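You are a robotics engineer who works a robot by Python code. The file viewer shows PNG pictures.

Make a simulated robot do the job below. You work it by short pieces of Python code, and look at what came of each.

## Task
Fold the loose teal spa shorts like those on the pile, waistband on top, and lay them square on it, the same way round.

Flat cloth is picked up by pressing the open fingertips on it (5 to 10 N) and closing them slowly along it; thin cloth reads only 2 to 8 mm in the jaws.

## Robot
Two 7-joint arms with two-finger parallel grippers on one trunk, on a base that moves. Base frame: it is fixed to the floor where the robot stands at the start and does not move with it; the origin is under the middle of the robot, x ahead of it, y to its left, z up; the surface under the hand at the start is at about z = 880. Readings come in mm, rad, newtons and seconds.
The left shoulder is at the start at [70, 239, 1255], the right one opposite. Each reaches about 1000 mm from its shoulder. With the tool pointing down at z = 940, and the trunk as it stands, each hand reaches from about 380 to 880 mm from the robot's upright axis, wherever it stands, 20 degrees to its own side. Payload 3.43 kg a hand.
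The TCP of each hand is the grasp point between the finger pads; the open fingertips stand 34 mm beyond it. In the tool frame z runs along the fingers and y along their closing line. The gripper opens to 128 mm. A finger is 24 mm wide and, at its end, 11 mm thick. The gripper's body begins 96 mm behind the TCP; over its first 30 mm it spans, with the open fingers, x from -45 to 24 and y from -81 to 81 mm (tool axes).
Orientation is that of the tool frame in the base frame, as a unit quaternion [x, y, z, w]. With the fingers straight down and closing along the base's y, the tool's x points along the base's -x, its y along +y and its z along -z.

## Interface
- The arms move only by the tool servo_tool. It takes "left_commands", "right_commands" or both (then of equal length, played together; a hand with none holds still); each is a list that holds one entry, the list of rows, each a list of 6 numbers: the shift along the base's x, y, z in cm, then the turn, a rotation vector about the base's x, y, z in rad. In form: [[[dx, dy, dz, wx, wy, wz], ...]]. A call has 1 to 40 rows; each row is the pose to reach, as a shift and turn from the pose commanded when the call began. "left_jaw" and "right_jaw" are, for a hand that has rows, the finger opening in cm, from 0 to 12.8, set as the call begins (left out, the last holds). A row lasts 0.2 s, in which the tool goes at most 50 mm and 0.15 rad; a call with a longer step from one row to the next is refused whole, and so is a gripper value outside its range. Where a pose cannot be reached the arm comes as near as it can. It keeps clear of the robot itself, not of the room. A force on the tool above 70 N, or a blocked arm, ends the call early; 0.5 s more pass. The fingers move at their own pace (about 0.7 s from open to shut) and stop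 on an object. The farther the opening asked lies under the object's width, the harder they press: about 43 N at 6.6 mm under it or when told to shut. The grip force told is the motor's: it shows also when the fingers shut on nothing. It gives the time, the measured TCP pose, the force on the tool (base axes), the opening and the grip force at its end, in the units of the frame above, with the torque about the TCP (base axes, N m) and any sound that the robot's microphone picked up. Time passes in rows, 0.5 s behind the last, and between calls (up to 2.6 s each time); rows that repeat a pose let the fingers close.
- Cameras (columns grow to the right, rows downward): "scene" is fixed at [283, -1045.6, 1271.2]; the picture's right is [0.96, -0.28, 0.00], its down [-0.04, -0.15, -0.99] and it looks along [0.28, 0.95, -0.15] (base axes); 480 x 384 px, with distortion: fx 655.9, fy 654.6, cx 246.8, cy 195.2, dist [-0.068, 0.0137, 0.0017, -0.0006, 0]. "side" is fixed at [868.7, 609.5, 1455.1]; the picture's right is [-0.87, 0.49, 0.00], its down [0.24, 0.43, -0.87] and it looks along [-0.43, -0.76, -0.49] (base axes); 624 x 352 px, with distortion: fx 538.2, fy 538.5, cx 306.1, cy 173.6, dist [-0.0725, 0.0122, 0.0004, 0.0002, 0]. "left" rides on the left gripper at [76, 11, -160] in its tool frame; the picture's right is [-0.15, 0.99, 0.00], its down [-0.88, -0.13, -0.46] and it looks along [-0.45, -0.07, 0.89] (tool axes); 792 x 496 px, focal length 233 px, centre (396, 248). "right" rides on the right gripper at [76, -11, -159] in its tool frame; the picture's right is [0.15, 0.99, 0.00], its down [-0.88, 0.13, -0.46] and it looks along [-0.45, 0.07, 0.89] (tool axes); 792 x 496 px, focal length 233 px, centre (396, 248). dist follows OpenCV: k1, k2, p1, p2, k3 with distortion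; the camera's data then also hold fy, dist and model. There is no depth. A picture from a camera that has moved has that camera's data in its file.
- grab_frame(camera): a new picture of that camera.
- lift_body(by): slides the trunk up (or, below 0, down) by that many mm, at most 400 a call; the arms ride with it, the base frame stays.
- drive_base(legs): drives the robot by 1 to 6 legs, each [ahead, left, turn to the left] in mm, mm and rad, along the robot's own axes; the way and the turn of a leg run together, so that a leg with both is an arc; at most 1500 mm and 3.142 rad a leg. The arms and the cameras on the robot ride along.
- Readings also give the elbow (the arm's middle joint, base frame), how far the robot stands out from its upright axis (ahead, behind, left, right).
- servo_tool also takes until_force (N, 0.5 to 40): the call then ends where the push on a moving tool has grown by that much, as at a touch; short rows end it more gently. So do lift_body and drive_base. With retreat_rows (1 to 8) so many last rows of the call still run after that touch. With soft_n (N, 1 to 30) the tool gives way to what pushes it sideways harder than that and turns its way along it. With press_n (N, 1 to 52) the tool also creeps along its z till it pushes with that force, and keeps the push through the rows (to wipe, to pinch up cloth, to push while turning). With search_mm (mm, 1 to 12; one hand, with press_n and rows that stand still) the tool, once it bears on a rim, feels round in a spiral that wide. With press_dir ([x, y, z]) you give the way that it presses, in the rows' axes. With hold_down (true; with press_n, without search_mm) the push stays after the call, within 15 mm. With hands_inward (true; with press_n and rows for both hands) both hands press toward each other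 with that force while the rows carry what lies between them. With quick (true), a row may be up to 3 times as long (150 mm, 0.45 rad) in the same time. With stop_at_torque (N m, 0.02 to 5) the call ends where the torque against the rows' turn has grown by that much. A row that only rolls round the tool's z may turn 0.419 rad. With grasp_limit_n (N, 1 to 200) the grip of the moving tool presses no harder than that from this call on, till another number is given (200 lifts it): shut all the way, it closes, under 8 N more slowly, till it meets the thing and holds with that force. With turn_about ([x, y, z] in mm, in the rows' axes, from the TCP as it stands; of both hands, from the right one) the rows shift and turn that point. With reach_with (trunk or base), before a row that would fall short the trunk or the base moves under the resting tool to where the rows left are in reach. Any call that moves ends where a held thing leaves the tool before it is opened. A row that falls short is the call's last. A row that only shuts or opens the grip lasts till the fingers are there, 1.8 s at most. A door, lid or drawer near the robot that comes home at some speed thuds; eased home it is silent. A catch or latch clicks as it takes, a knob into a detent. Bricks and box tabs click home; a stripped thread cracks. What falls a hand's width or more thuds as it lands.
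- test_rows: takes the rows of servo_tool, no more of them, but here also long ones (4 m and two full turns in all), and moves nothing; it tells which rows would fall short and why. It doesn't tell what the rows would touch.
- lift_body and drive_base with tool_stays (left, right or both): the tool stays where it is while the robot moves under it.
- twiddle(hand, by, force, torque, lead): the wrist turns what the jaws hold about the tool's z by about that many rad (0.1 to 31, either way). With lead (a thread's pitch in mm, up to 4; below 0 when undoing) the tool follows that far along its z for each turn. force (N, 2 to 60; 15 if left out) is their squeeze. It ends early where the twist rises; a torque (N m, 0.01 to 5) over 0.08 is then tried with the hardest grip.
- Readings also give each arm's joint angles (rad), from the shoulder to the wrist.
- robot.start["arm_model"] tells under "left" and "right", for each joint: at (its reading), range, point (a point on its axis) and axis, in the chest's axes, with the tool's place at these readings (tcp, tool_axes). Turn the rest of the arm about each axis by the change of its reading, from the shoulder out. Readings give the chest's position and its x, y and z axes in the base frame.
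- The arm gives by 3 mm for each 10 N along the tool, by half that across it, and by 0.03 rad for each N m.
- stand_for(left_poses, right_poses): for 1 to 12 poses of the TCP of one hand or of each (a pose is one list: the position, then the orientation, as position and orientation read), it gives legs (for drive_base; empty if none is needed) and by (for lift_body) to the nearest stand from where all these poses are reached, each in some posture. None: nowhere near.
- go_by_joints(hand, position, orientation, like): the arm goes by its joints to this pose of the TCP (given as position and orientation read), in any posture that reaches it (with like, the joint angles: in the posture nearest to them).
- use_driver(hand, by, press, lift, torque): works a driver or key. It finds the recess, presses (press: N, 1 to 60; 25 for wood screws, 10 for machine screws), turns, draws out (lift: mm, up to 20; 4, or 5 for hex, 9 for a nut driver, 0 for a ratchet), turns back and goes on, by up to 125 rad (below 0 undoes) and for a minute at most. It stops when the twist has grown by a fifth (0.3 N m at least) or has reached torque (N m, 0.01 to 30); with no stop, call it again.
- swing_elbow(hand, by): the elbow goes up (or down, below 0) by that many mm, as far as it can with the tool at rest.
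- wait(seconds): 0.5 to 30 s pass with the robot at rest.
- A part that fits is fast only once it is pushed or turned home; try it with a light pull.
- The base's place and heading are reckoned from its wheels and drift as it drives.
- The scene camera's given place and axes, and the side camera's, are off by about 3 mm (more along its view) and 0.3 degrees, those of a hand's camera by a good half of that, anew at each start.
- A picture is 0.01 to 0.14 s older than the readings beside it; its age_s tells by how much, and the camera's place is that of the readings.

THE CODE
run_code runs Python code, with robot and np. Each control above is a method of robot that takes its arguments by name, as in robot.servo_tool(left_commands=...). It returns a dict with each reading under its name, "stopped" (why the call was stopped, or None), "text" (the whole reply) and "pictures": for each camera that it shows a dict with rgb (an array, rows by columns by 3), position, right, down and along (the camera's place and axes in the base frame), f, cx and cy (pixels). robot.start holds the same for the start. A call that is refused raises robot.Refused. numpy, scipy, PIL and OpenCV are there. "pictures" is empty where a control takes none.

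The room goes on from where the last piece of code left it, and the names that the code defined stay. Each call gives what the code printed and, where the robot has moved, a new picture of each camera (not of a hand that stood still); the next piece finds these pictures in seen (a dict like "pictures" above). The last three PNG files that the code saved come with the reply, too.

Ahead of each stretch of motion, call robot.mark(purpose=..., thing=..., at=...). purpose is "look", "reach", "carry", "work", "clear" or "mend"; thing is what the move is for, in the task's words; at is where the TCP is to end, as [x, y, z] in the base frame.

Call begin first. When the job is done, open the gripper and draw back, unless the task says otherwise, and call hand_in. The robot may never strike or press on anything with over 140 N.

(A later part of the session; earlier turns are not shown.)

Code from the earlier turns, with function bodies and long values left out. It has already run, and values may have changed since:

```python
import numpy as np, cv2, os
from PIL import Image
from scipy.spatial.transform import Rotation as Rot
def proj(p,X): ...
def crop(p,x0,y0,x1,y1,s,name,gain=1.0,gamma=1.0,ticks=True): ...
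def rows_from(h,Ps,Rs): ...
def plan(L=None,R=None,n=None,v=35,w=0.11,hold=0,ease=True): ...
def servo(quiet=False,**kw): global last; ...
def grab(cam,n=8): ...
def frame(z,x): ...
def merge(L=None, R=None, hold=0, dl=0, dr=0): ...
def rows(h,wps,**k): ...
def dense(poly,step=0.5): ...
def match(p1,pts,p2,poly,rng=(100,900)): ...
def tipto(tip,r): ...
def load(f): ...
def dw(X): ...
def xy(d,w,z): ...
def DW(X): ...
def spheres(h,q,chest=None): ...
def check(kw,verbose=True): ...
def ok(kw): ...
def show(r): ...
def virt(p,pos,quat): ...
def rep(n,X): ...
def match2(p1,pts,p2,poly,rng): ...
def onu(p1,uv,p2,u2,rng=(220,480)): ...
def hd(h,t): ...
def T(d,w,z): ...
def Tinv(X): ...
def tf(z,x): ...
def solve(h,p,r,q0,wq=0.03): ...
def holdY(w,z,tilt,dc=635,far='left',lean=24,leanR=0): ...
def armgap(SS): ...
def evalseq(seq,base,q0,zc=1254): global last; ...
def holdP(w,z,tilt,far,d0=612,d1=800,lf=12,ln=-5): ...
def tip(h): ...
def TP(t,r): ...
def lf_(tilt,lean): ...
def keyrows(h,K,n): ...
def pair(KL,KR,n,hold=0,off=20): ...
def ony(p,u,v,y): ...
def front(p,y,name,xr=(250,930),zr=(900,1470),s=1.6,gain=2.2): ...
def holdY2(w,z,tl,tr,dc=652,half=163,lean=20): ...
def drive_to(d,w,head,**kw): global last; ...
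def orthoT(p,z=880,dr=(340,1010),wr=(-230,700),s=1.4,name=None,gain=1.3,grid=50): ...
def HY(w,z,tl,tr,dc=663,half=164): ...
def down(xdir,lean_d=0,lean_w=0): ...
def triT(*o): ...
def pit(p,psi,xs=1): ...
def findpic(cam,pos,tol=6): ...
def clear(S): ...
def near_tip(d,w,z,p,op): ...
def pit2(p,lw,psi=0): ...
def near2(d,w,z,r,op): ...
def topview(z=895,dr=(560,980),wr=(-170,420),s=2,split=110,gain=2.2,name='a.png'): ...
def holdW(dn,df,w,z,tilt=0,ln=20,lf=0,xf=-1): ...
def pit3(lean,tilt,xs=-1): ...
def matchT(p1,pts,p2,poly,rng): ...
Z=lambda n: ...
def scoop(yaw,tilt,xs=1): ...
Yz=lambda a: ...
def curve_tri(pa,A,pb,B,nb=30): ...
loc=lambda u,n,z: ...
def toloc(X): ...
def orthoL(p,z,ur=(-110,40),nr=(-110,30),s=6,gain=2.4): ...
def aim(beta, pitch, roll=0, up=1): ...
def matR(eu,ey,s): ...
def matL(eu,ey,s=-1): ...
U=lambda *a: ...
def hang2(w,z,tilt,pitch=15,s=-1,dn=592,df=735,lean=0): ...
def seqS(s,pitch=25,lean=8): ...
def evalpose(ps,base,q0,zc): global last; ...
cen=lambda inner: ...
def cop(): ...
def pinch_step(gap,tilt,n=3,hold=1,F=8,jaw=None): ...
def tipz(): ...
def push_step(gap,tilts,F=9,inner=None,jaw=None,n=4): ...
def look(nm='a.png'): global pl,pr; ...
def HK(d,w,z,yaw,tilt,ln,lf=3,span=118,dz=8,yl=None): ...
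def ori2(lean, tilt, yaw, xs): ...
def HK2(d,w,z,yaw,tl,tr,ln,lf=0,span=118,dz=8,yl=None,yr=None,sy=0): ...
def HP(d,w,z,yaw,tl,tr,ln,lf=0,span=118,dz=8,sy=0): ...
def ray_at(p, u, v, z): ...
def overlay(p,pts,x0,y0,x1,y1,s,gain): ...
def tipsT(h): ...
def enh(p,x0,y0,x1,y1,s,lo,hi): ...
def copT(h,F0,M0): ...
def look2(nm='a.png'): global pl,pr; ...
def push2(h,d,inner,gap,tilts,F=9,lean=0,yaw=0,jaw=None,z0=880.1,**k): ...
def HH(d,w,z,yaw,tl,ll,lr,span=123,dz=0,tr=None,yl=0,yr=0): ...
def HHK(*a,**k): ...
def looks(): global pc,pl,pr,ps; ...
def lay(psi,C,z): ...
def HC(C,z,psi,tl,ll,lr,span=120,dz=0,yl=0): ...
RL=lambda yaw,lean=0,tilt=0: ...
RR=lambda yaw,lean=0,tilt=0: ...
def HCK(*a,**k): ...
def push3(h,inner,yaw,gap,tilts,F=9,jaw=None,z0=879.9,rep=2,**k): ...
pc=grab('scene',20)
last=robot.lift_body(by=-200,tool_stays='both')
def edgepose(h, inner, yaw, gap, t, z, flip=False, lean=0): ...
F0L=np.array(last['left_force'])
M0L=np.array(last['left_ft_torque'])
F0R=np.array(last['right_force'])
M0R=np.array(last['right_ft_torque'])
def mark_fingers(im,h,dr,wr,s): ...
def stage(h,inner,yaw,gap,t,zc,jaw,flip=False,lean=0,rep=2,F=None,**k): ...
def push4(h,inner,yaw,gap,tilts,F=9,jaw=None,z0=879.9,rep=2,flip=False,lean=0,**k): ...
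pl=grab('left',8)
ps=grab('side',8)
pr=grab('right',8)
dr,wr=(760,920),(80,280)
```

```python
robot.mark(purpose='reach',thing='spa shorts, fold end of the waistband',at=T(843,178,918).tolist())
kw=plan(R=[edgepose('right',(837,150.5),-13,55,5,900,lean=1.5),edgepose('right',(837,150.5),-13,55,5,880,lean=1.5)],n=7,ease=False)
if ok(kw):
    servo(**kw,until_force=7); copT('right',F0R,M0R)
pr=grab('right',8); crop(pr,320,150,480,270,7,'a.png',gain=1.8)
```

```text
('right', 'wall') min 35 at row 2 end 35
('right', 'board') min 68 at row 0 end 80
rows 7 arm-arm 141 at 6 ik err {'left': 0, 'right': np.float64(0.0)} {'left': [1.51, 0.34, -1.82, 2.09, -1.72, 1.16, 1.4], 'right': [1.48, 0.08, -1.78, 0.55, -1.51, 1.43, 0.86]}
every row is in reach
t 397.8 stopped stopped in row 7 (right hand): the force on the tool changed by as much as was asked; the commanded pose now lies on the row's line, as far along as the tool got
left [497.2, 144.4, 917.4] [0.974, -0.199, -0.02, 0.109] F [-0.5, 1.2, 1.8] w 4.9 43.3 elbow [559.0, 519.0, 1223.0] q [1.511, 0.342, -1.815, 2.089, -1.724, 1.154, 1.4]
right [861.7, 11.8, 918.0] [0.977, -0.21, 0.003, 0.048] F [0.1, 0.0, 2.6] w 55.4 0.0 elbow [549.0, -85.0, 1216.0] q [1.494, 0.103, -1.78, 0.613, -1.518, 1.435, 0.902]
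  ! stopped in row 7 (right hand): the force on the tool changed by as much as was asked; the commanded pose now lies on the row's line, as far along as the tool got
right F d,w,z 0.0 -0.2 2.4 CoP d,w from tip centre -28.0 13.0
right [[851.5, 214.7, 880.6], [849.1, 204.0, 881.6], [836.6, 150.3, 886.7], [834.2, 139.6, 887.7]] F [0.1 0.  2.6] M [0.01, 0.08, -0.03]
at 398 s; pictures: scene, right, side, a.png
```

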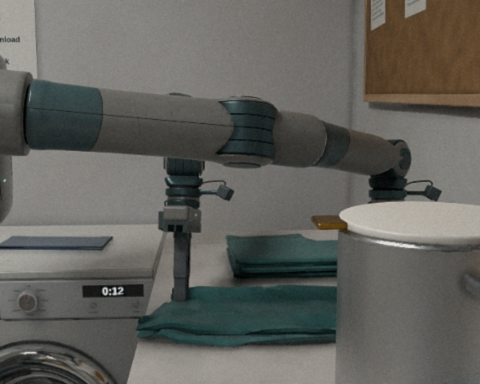

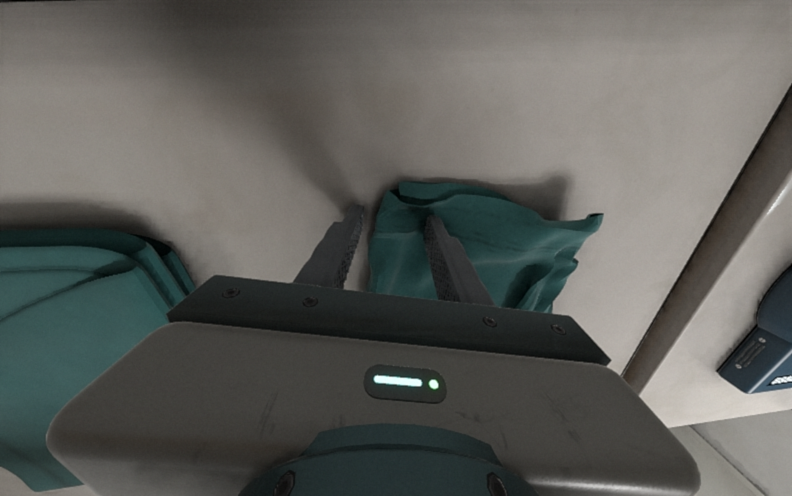

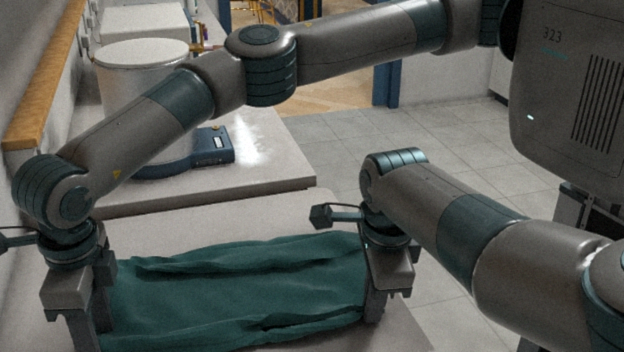

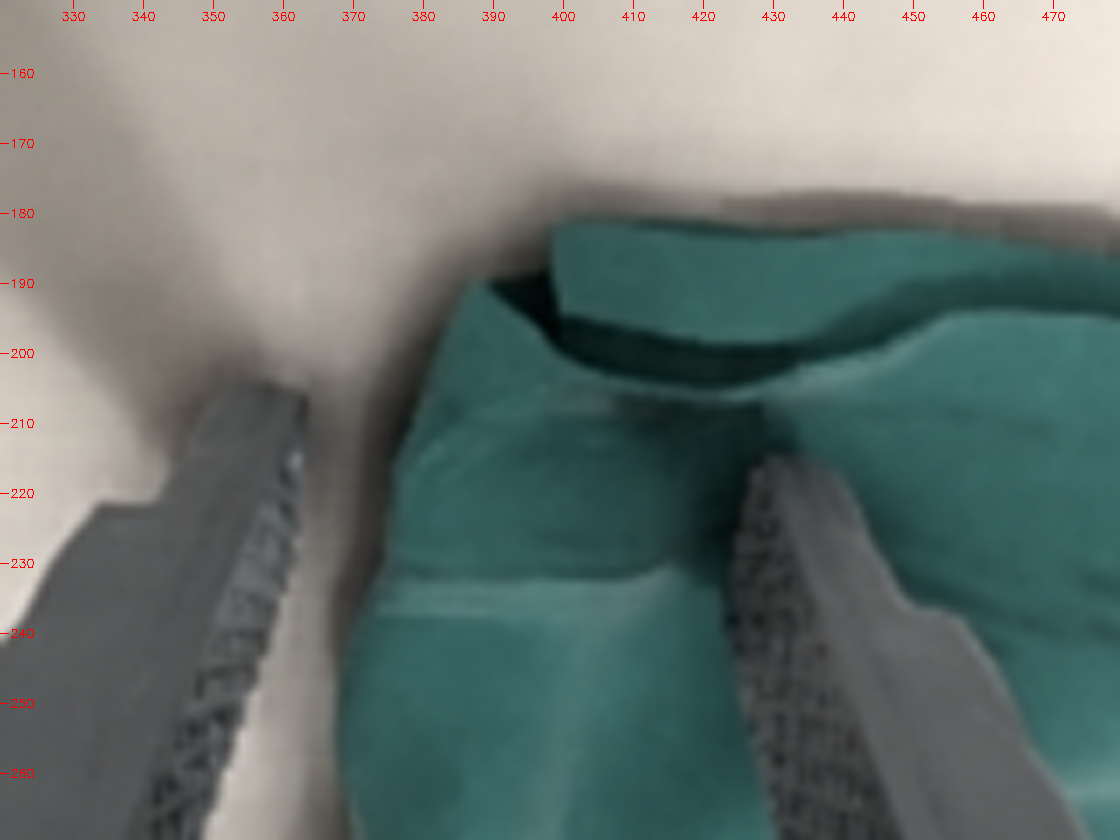

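```python
robot.mark(purpose='work',thing='spa shorts, gather the fold end of the waistband',at=T(837,155,916).tolist())
I=(836,144.5)
K=[edgepose('right',(836.5,147),-13,55,5,887.5,lean=1.5),edgepose('right',I,-13,55,5,886.5,lean=1),edgepose('right',I,-13,55,5,884,lean=1)]
servo(right_commands=[rows_from('right',np.array([k[0] for k in K]),Rot.concatenate([k[1] for k in K]))],quiet=True); copT('right',F0R,M0R)
push4('right',I,-13,44,[6.2],lean=1)
push4('right',I,-13,31,[8],lean=1)
pr=grab('right',8); crop(pr,320,150,480,270,7,'a.png',gain=1.8)
```

```text
right F d,w,z 0.8 0.3 1.4 CoP d,w from tip centre -72.0 8.0
right [[851.3, 208.1, 881.3], [848.8, 197.4, 882.3], [836.4, 143.7, 887.0], [834.0, 133.1, 888.0]] F [0.9 0.3 1.6] M [0.01, 0.09, -0.02]
399.8 None 44.4 0.0
right F d,w,z 0.5 1.9 3.9 CoP d,w from tip centre 6.0 -77.0
right [[848.7, 198.8, 880.4], [846.2, 188.2, 881.5], [836.2, 145.1, 886.0], [833.8, 134.5, 887.2]] F [1.  2.  4.1] M [-0.27, 0.03, -0.01]
400.7 None 29.9 1.3
right F d,w,z 2.1 2.8 6.1 CoP d,w from tip centre -19.0 3.0
right [[845.8, 186.5, 880.3], [843.3, 175.8, 881.8], [836.6, 147.0, 885.9], [834.1, 136.4, 887.4]] F [2.7 2.5 6.3] M [0.07, 0.05, -0.07]
at 401 s; pictures: scene, right, side, a.png
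```

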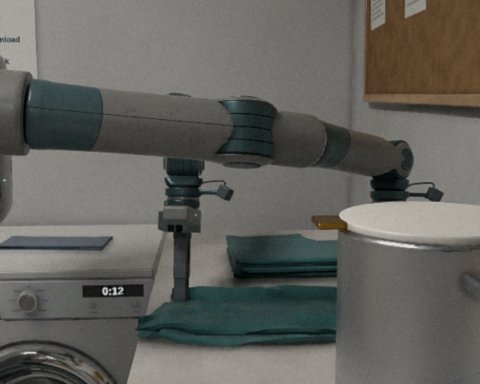

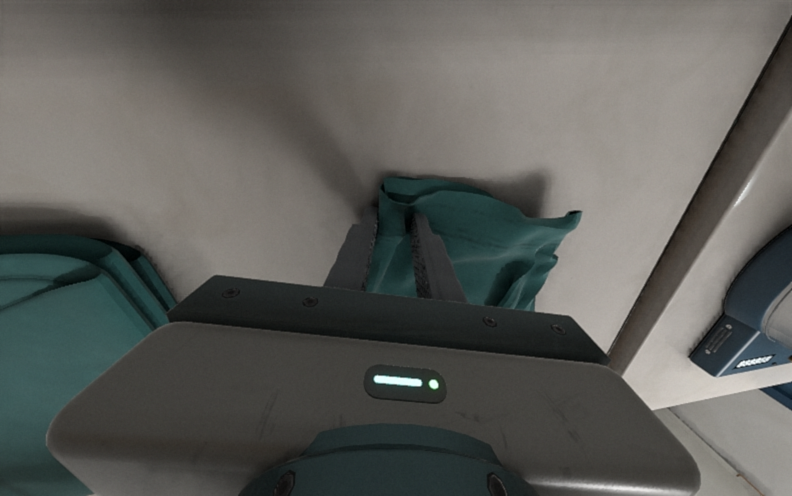

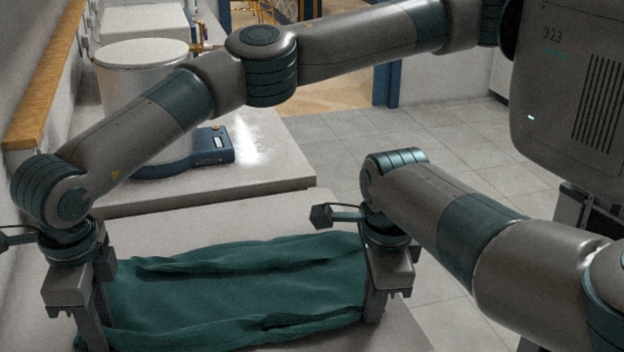

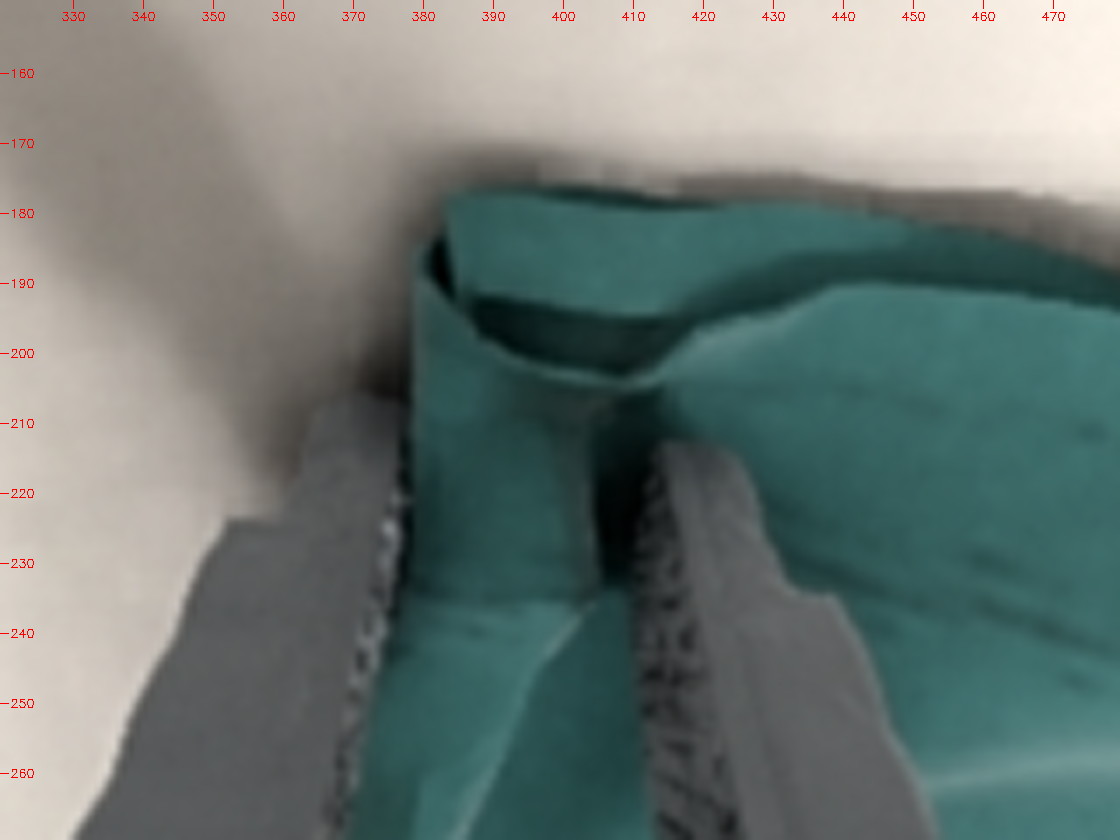

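```python
push4('right',I,-13,19,[11],lean=1)
push4('right',I,-13,9,[12.5,12.5],F=8,jaw=0,lean=1)
pr=grab('right',8); crop(pr,320,150,480,270,7,'a.png',gain=1.8)
print(Tinv(tip('left')),Tinv(tip('right')),np.linalg.norm(tip('left')-tip('right')))
```

```text
401.5 None 18.7 3.4
right F d,w,z -0.3 4.0 6.5 CoP d,w from tip centre 5.0 -14.0
right [[842.9, 173.1, 880.3], [840.5, 162.6, 882.3], [836.4, 144.7, 885.9], [833.9, 134.2, 888.0]] F [0.6 4.2 6.7] M [-0.02, 0.0, -0.01]
402.6 None 7.5 39.4
right F d,w,z 0.6 1.6 8.8 CoP d,w from tip centre 11.0 -17.0
right [[840.3, 161.9, 883.1], [837.9, 151.5, 885.5], [836.3, 144.4, 887.2], [833.8, 133.9, 889.6]] F [1.  1.7 9. ] M [-0.2, -0.05, -0.01]
[457.55923233 231.65378909 884.21745313] [837.07945075 147.92685005 886.34718539] 388.651942314475
at 403 s; pictures: scene, right, side, a.png
```

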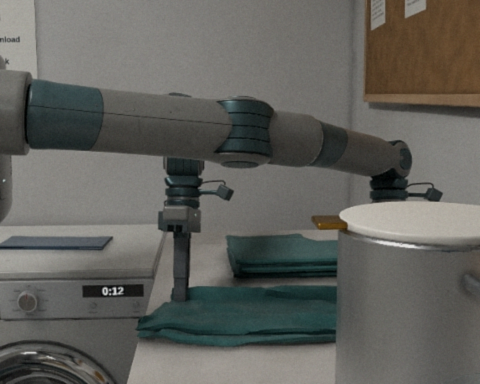

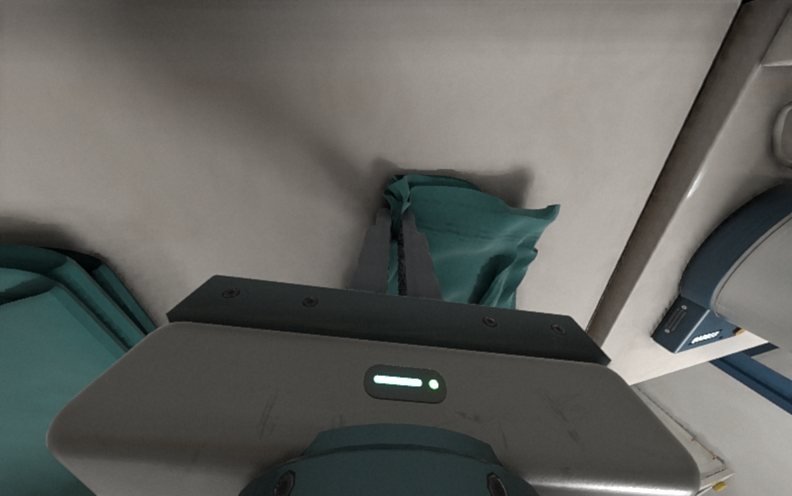

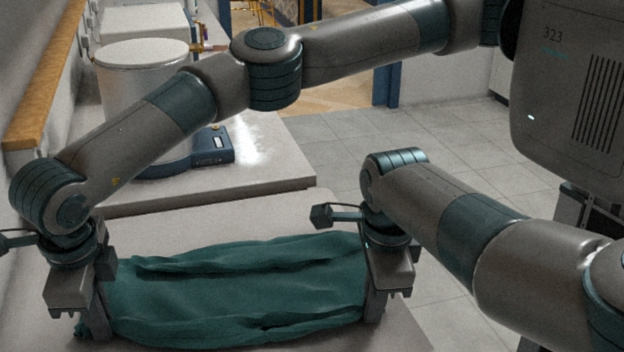

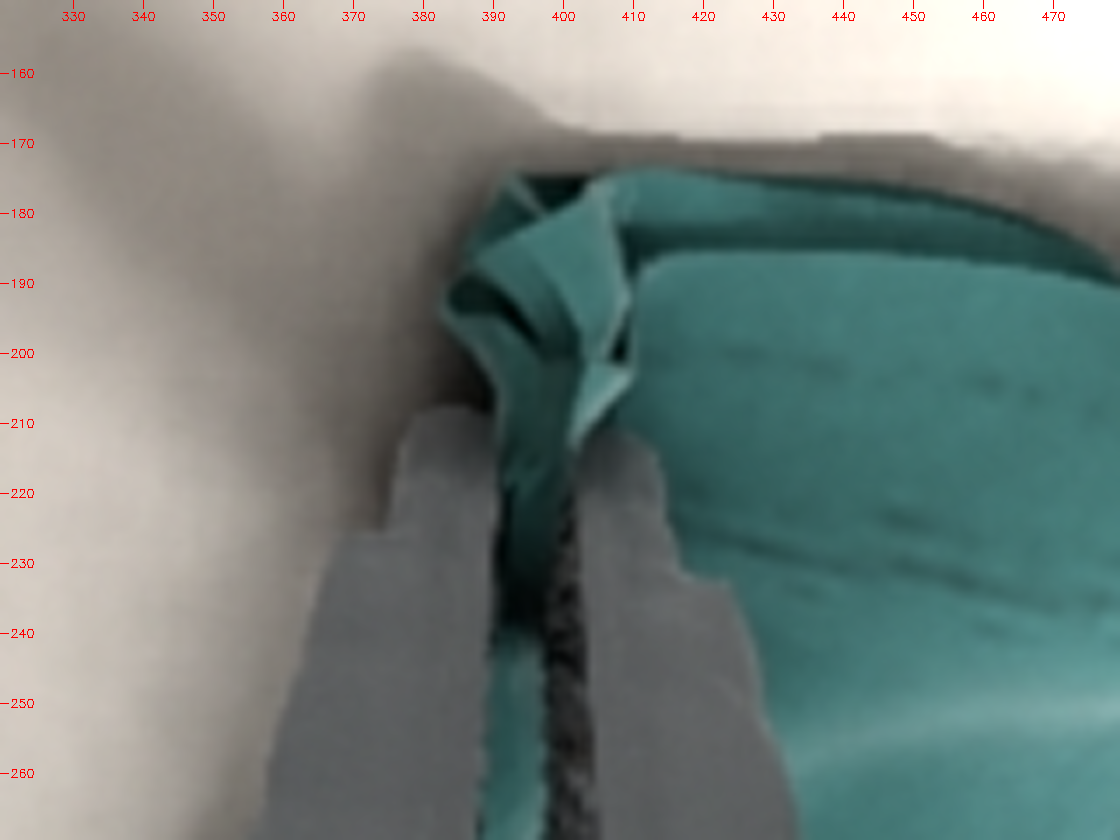

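```python
robot.mark(purpose='carry',thing='spa shorts, lift by the centre fold',at=T(440,215,1010).tolist())
KL=[TP(T(455,229,915),RL(168,0,12)),TP(T(445,218,975),RL(166,0,10))]
KR=[TP(T(835,145,915),RR(-13,1,-12)),TP(T(823,123,975),RR(-14,2,-10))]
kw=pair(KL,KR,6)
if ok(kw): servo(**kw)
looks()
crop(ps,60,150,440,352,3.5,'a.png',gain=1.6); crop(pl,200,0,640,300,3,'b.png',gain=1.8); crop(pc,110,200,400,384,4,'c.png',gain=1.5)
```

```text
grip distance [389. 389. 389.]
max step 2.29 0.019 total turn 0.06
max step 2.46 0.016 total turn 0.05
('right', 'wall') min 35 at row 0 end 53
('right', 'board') min 57 at row 5 end 57
rows 6 arm-arm 127 at 0 ik err {'left': np.float64(0.0), 'right': np.float64(0.0)} {'left': [1.66, 0.29, -1.71, 2.12, -1.53, 1.25, 1.41], 'right': [1.63, 0.24, -1.79, 0.86, -1.51, 1.58, 1.01]}
every row is in reach
t 404.4 stopped None
left [481.5, 131.0, 1007.2] [0.972, -0.219, -0.02, 0.085] F [0.2, -0.6, -1.1] w 4.8 42.7 elbow [564.0, 496.0, 1290.0] q [1.656, 0.288, -1.712, 2.133, -1.543, 1.257, 1.433]
right [830.7, -36.9, 1004.1] [0.972, -0.216, -0.004, 0.087] F [-0.9, 0.4, -0.5] w 7.0 36.4 elbow [539.0, -155.9, 1277.0] q [1.632, 0.267, -1.791, 0.916, -1.517, 1.574, 1.033]
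at 405 s; pictures: scene, right, left, side, a.png, b.png, c.png
```

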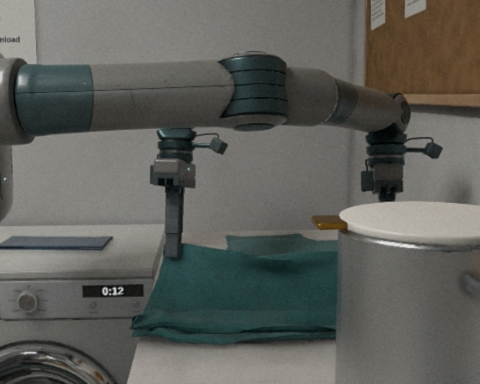

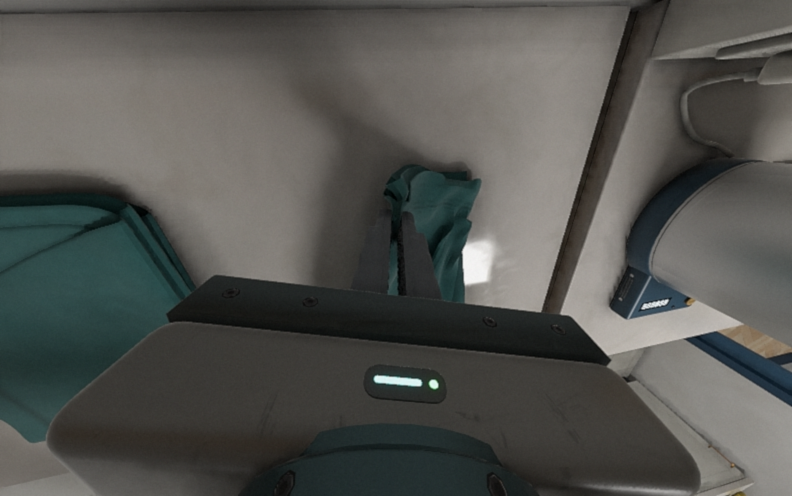

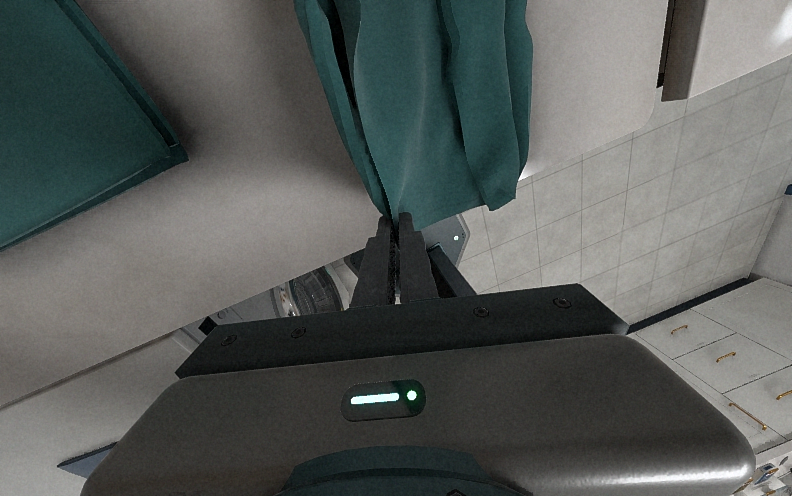

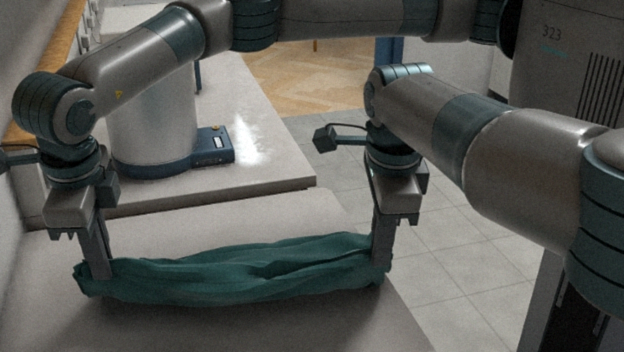

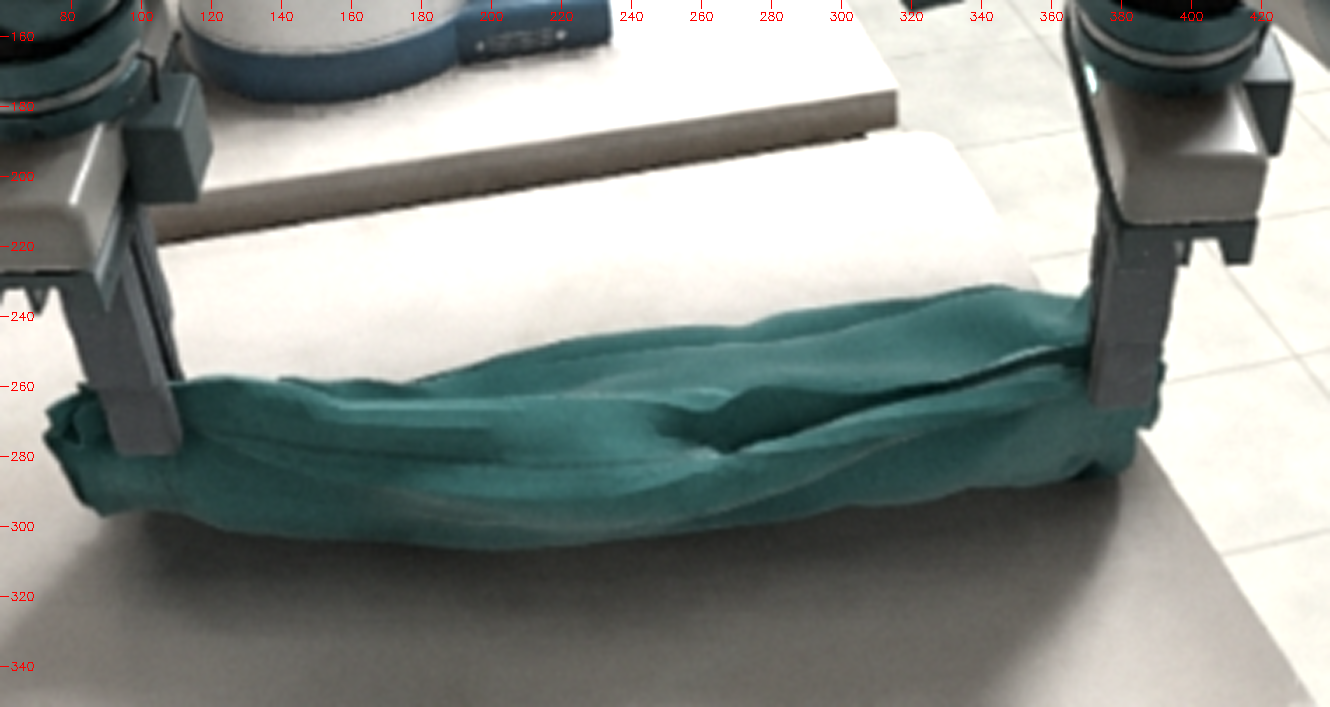

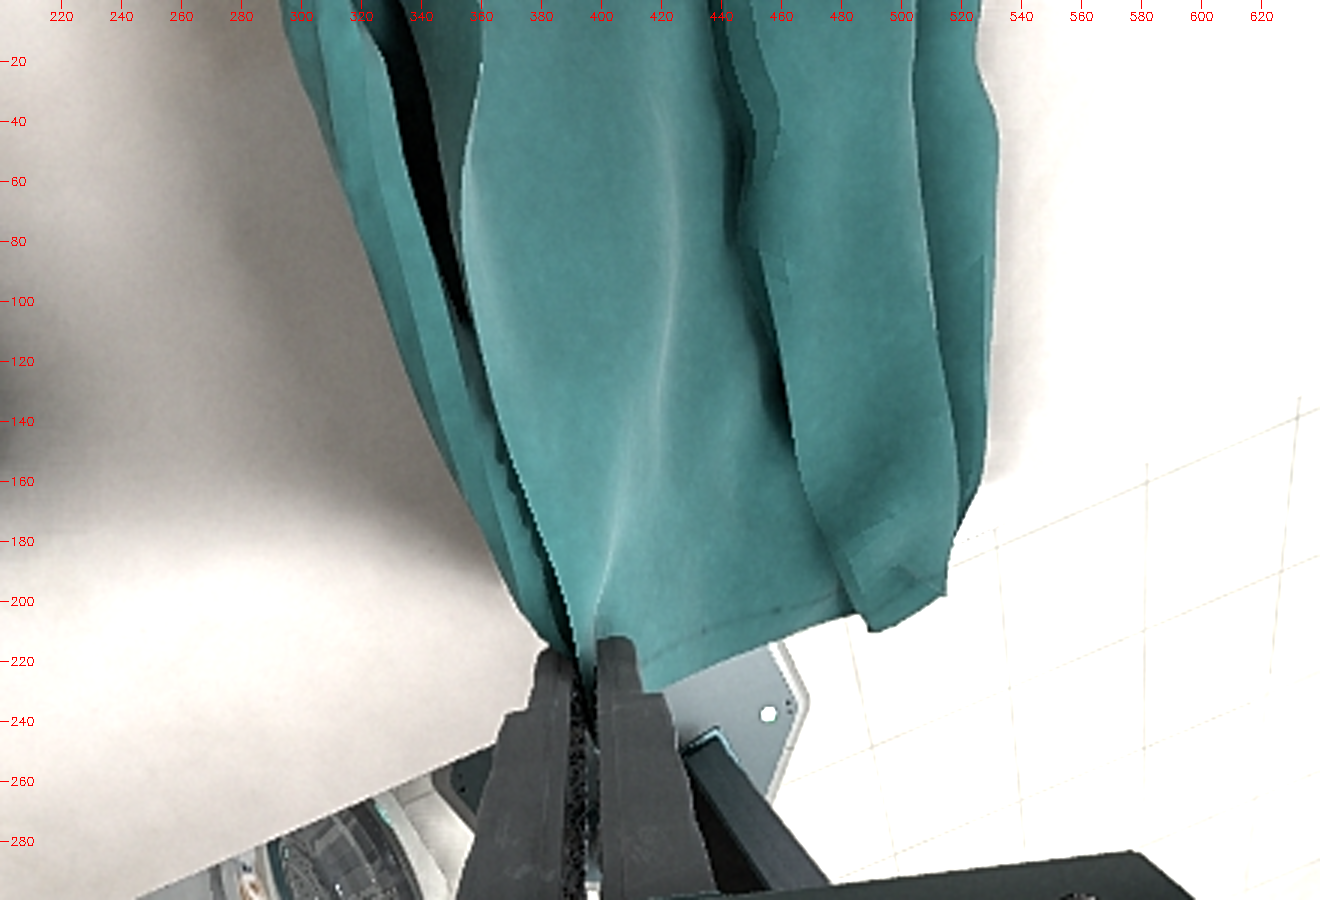

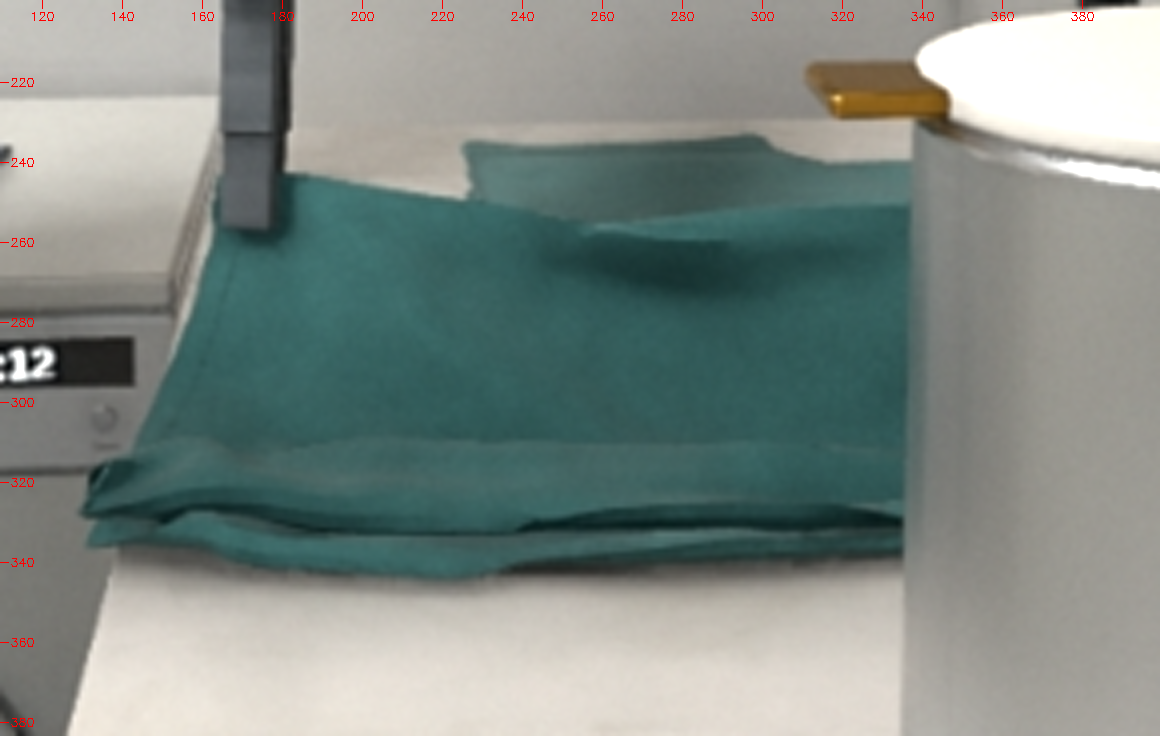

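```python
robot.mark(purpose='carry',thing='spa shorts, lift and turn toward the pile',at=T(530,340,1215).tolist())
last=robot.lift_body(by=140); show(last)
def line(cd,cw,z,yaw,span,tl=0,tr=None,dz=0,ll=0,lr=0,yl=0,yr=0):
    # middle of the grips (cd,cw); yaw 0: left near, right far; tilt>0: fingers point to the side on which face B lies
    u=np.array([np.cos(np.radians(yaw)),np.sin(np.radians(yaw))]); c=np.array([cd,cw]); tr=tl if tr is None else tr
    a=c-u*span/2; b=c+u*span/2
    return TP(T(a[0],a[1],z),RL(180+yaw+yl,ll,-tl)),TP(T(b[0],b[1],z+dz),RR(yaw+yr,lr,tr))
KK=[line(632,172,1150,-20,395,-6,lr=1),line(650,200,1180,-42,402,0)]
kw=pair([k[0] for k in KK],[k[1] for k in KK],9)
if ok(kw): servo(**kw)
looks()
crop(ps,60,0,480,352,2.5,'a.png',gain=1.6); crop(pc,110,100,400,384,3.5,'c.png',gain=1.5)
```

```text
t 407.0 stopped None
left [481.9, 131.4, 1146.0] [0.972, -0.218, -0.02, 0.085] F [0.7, 0.1, -1.5] w 4.8 42.7 elbow [564.0, 496.0, 1431.0] q [1.669, 0.288, -1.716, 2.136, -1.534, 1.25, 1.435]
right [830.8, -36.7, 1142.9] [0.972, -0.216, -0.005, 0.087] F [-0.8, 0.2, -1.0] w 7.0 36.3 elbow [539.0, -156.0, 1417.0] q [1.641, 0.269, -1.803, 0.922, -1.503, 1.574, 1.035]
grip distance [388. 391. 395. 394. 402.]
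max step 2.89 0.103 total turn 0.52
max step 1.37 0.104 total turn 0.52
('right', 'wall') min 53 at row 0 end 97
('right', 'board') min 33 at row 0 end 77
rows 9 arm-arm 172 at 0 ik err {'left': np.float64(0.0), 'right': np.float64(0.0)} {'left': [1.79, 0.46, -1.68, 2.05, -1.4, 1.47, 0.69], 'right': [1.73, 0.52, -1.73, 1.17, -1.41, 1.55, 1.53]}
every row is in reach
t 410.1 stopped None
left [556.5, 229.8, 1215.2] [0.893, -0.449, 0.0, -0.001] F [1.5, -2.4, -2.0] w 4.8 43.0 elbow [538.0, 567.0, 1477.0] q [1.789, 0.461, -1.662, 2.066, -1.401, 1.485, 0.702]
right [796.1, -92.3, 1215.1] [0.894, -0.448, 0.002, -0.001] F [-1.0, 1.9, -0.8] w 6.8 36.5 elbow [495.0, -260.0, 1453.0] q [1.737, 0.531, -1.721, 1.201, -1.417, 1.555, 1.546]
at 413 s; pictures: scene, right, left, side, a.png, c.png
```

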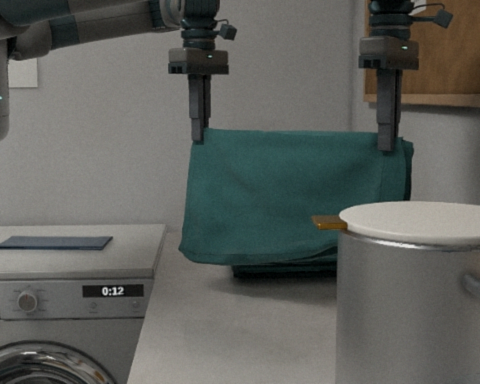

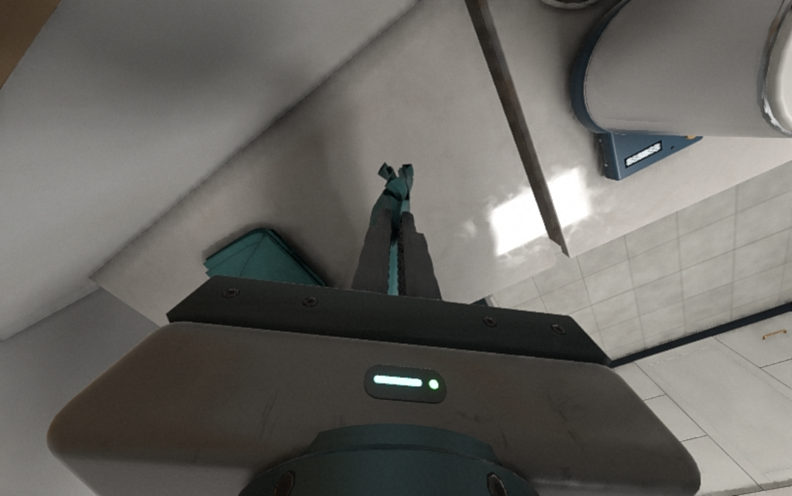

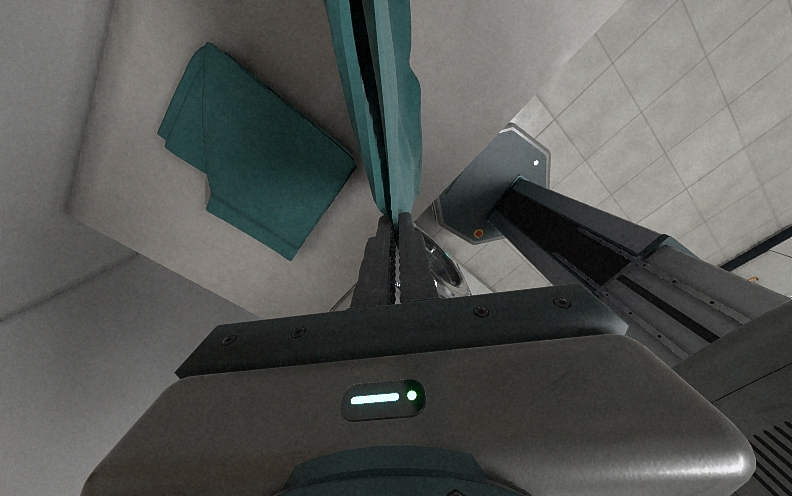

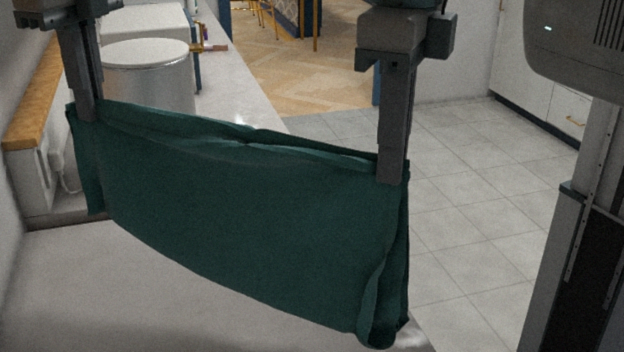

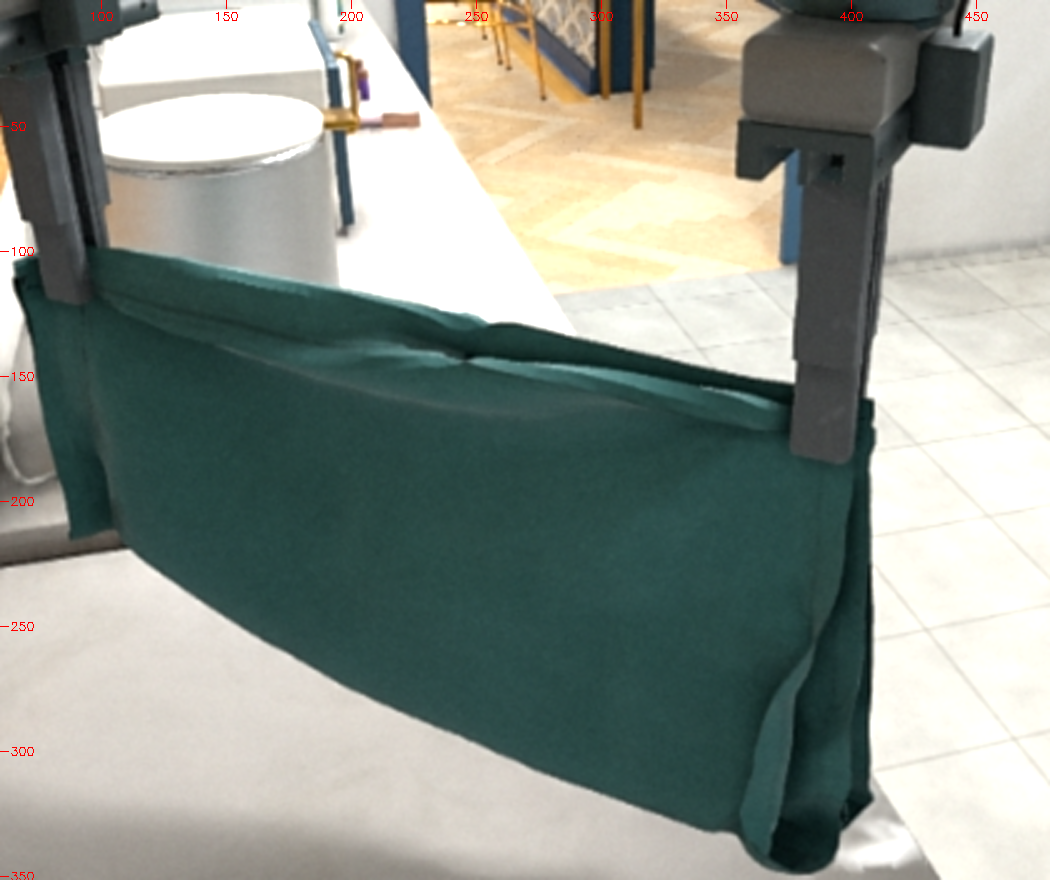

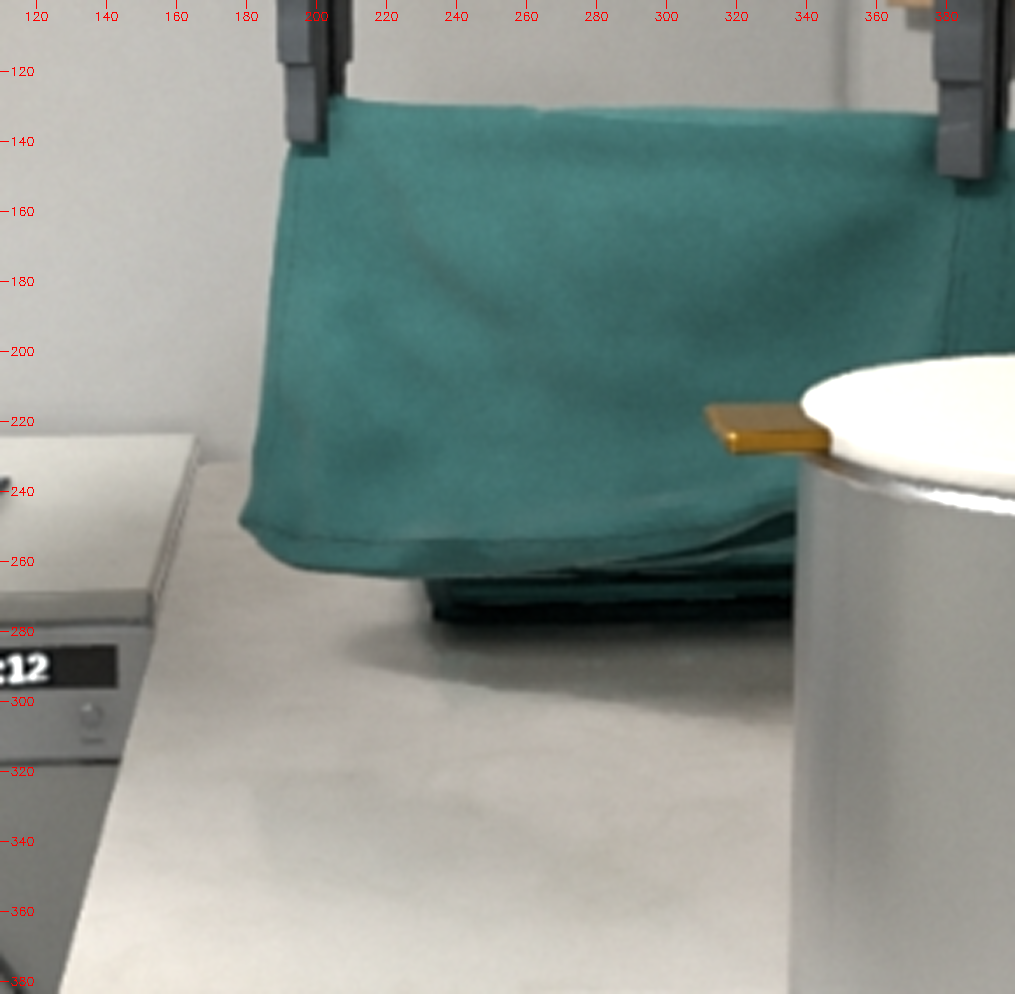

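```python
def orthoV(p,o,u,sr,zr,s=2,gain=1.5,off=0):
    ss=np.arange(sr[0],sr[1],1/s); zs=np.arange(zr[1],zr[0],-1/s); S,Z=np.meshgrid(ss,zs)
    n=np.cross([0,0,1],u); X=o+S[...,None]*u+Z[...,None]*np.array([0,0,1.])+off*n
    uv=proj(p,X).astype(np.float32); im=np.clip(cv2.remap(p['rgb'].astype(np.float32),uv[...,0],uv[...,1],cv2.INTER_CUBIC)*gain,0,255).astype(np.uint8)
    ov=im.copy()
    for x in range(int(np.ceil(sr[0]/50)*50),sr[1],50): c=int((x-sr[0])*s); cv2.line(ov,(c,0),(c,im.shape[0]),(255,255,0),1); cv2.putText(im,str(x),(c+2,12),0,0.4,(255,0,0),1)
    for z in range(int(np.ceil(zr[0]/50)*50),zr[1],50): r=int((zr[1]-z)*s); cv2.line(ov,(0,r),(im.shape[1],r),(255,255,0),1); cv2.putText(im,str(z),(2,r-2),0,0.4,(255,0,0),1)
    return cv2.addWeighted(ov,0.3,im,0.7,0)
o=tip('left'); u=tip('right')-o; u[2]=0; print(np.linalg.norm(u)); u/=np.linalg.norm(u)
Image.fromarray(np.vstack([orthoV(pc,o,u,(-80,480),(-280,60),gain=1.6),orthoV(ps,o,u,(-80,480),(-280,60),gain=2.2)])).save('a.png')
PL410=pl
orthoT(pl,z=923,dr=(530,900),wr=(320,680),s=2.8,name='b.png',gain=1.9,grid=20)
```

```text
401.56450568293997
at 413 s; pictures: a.png, b.png
```

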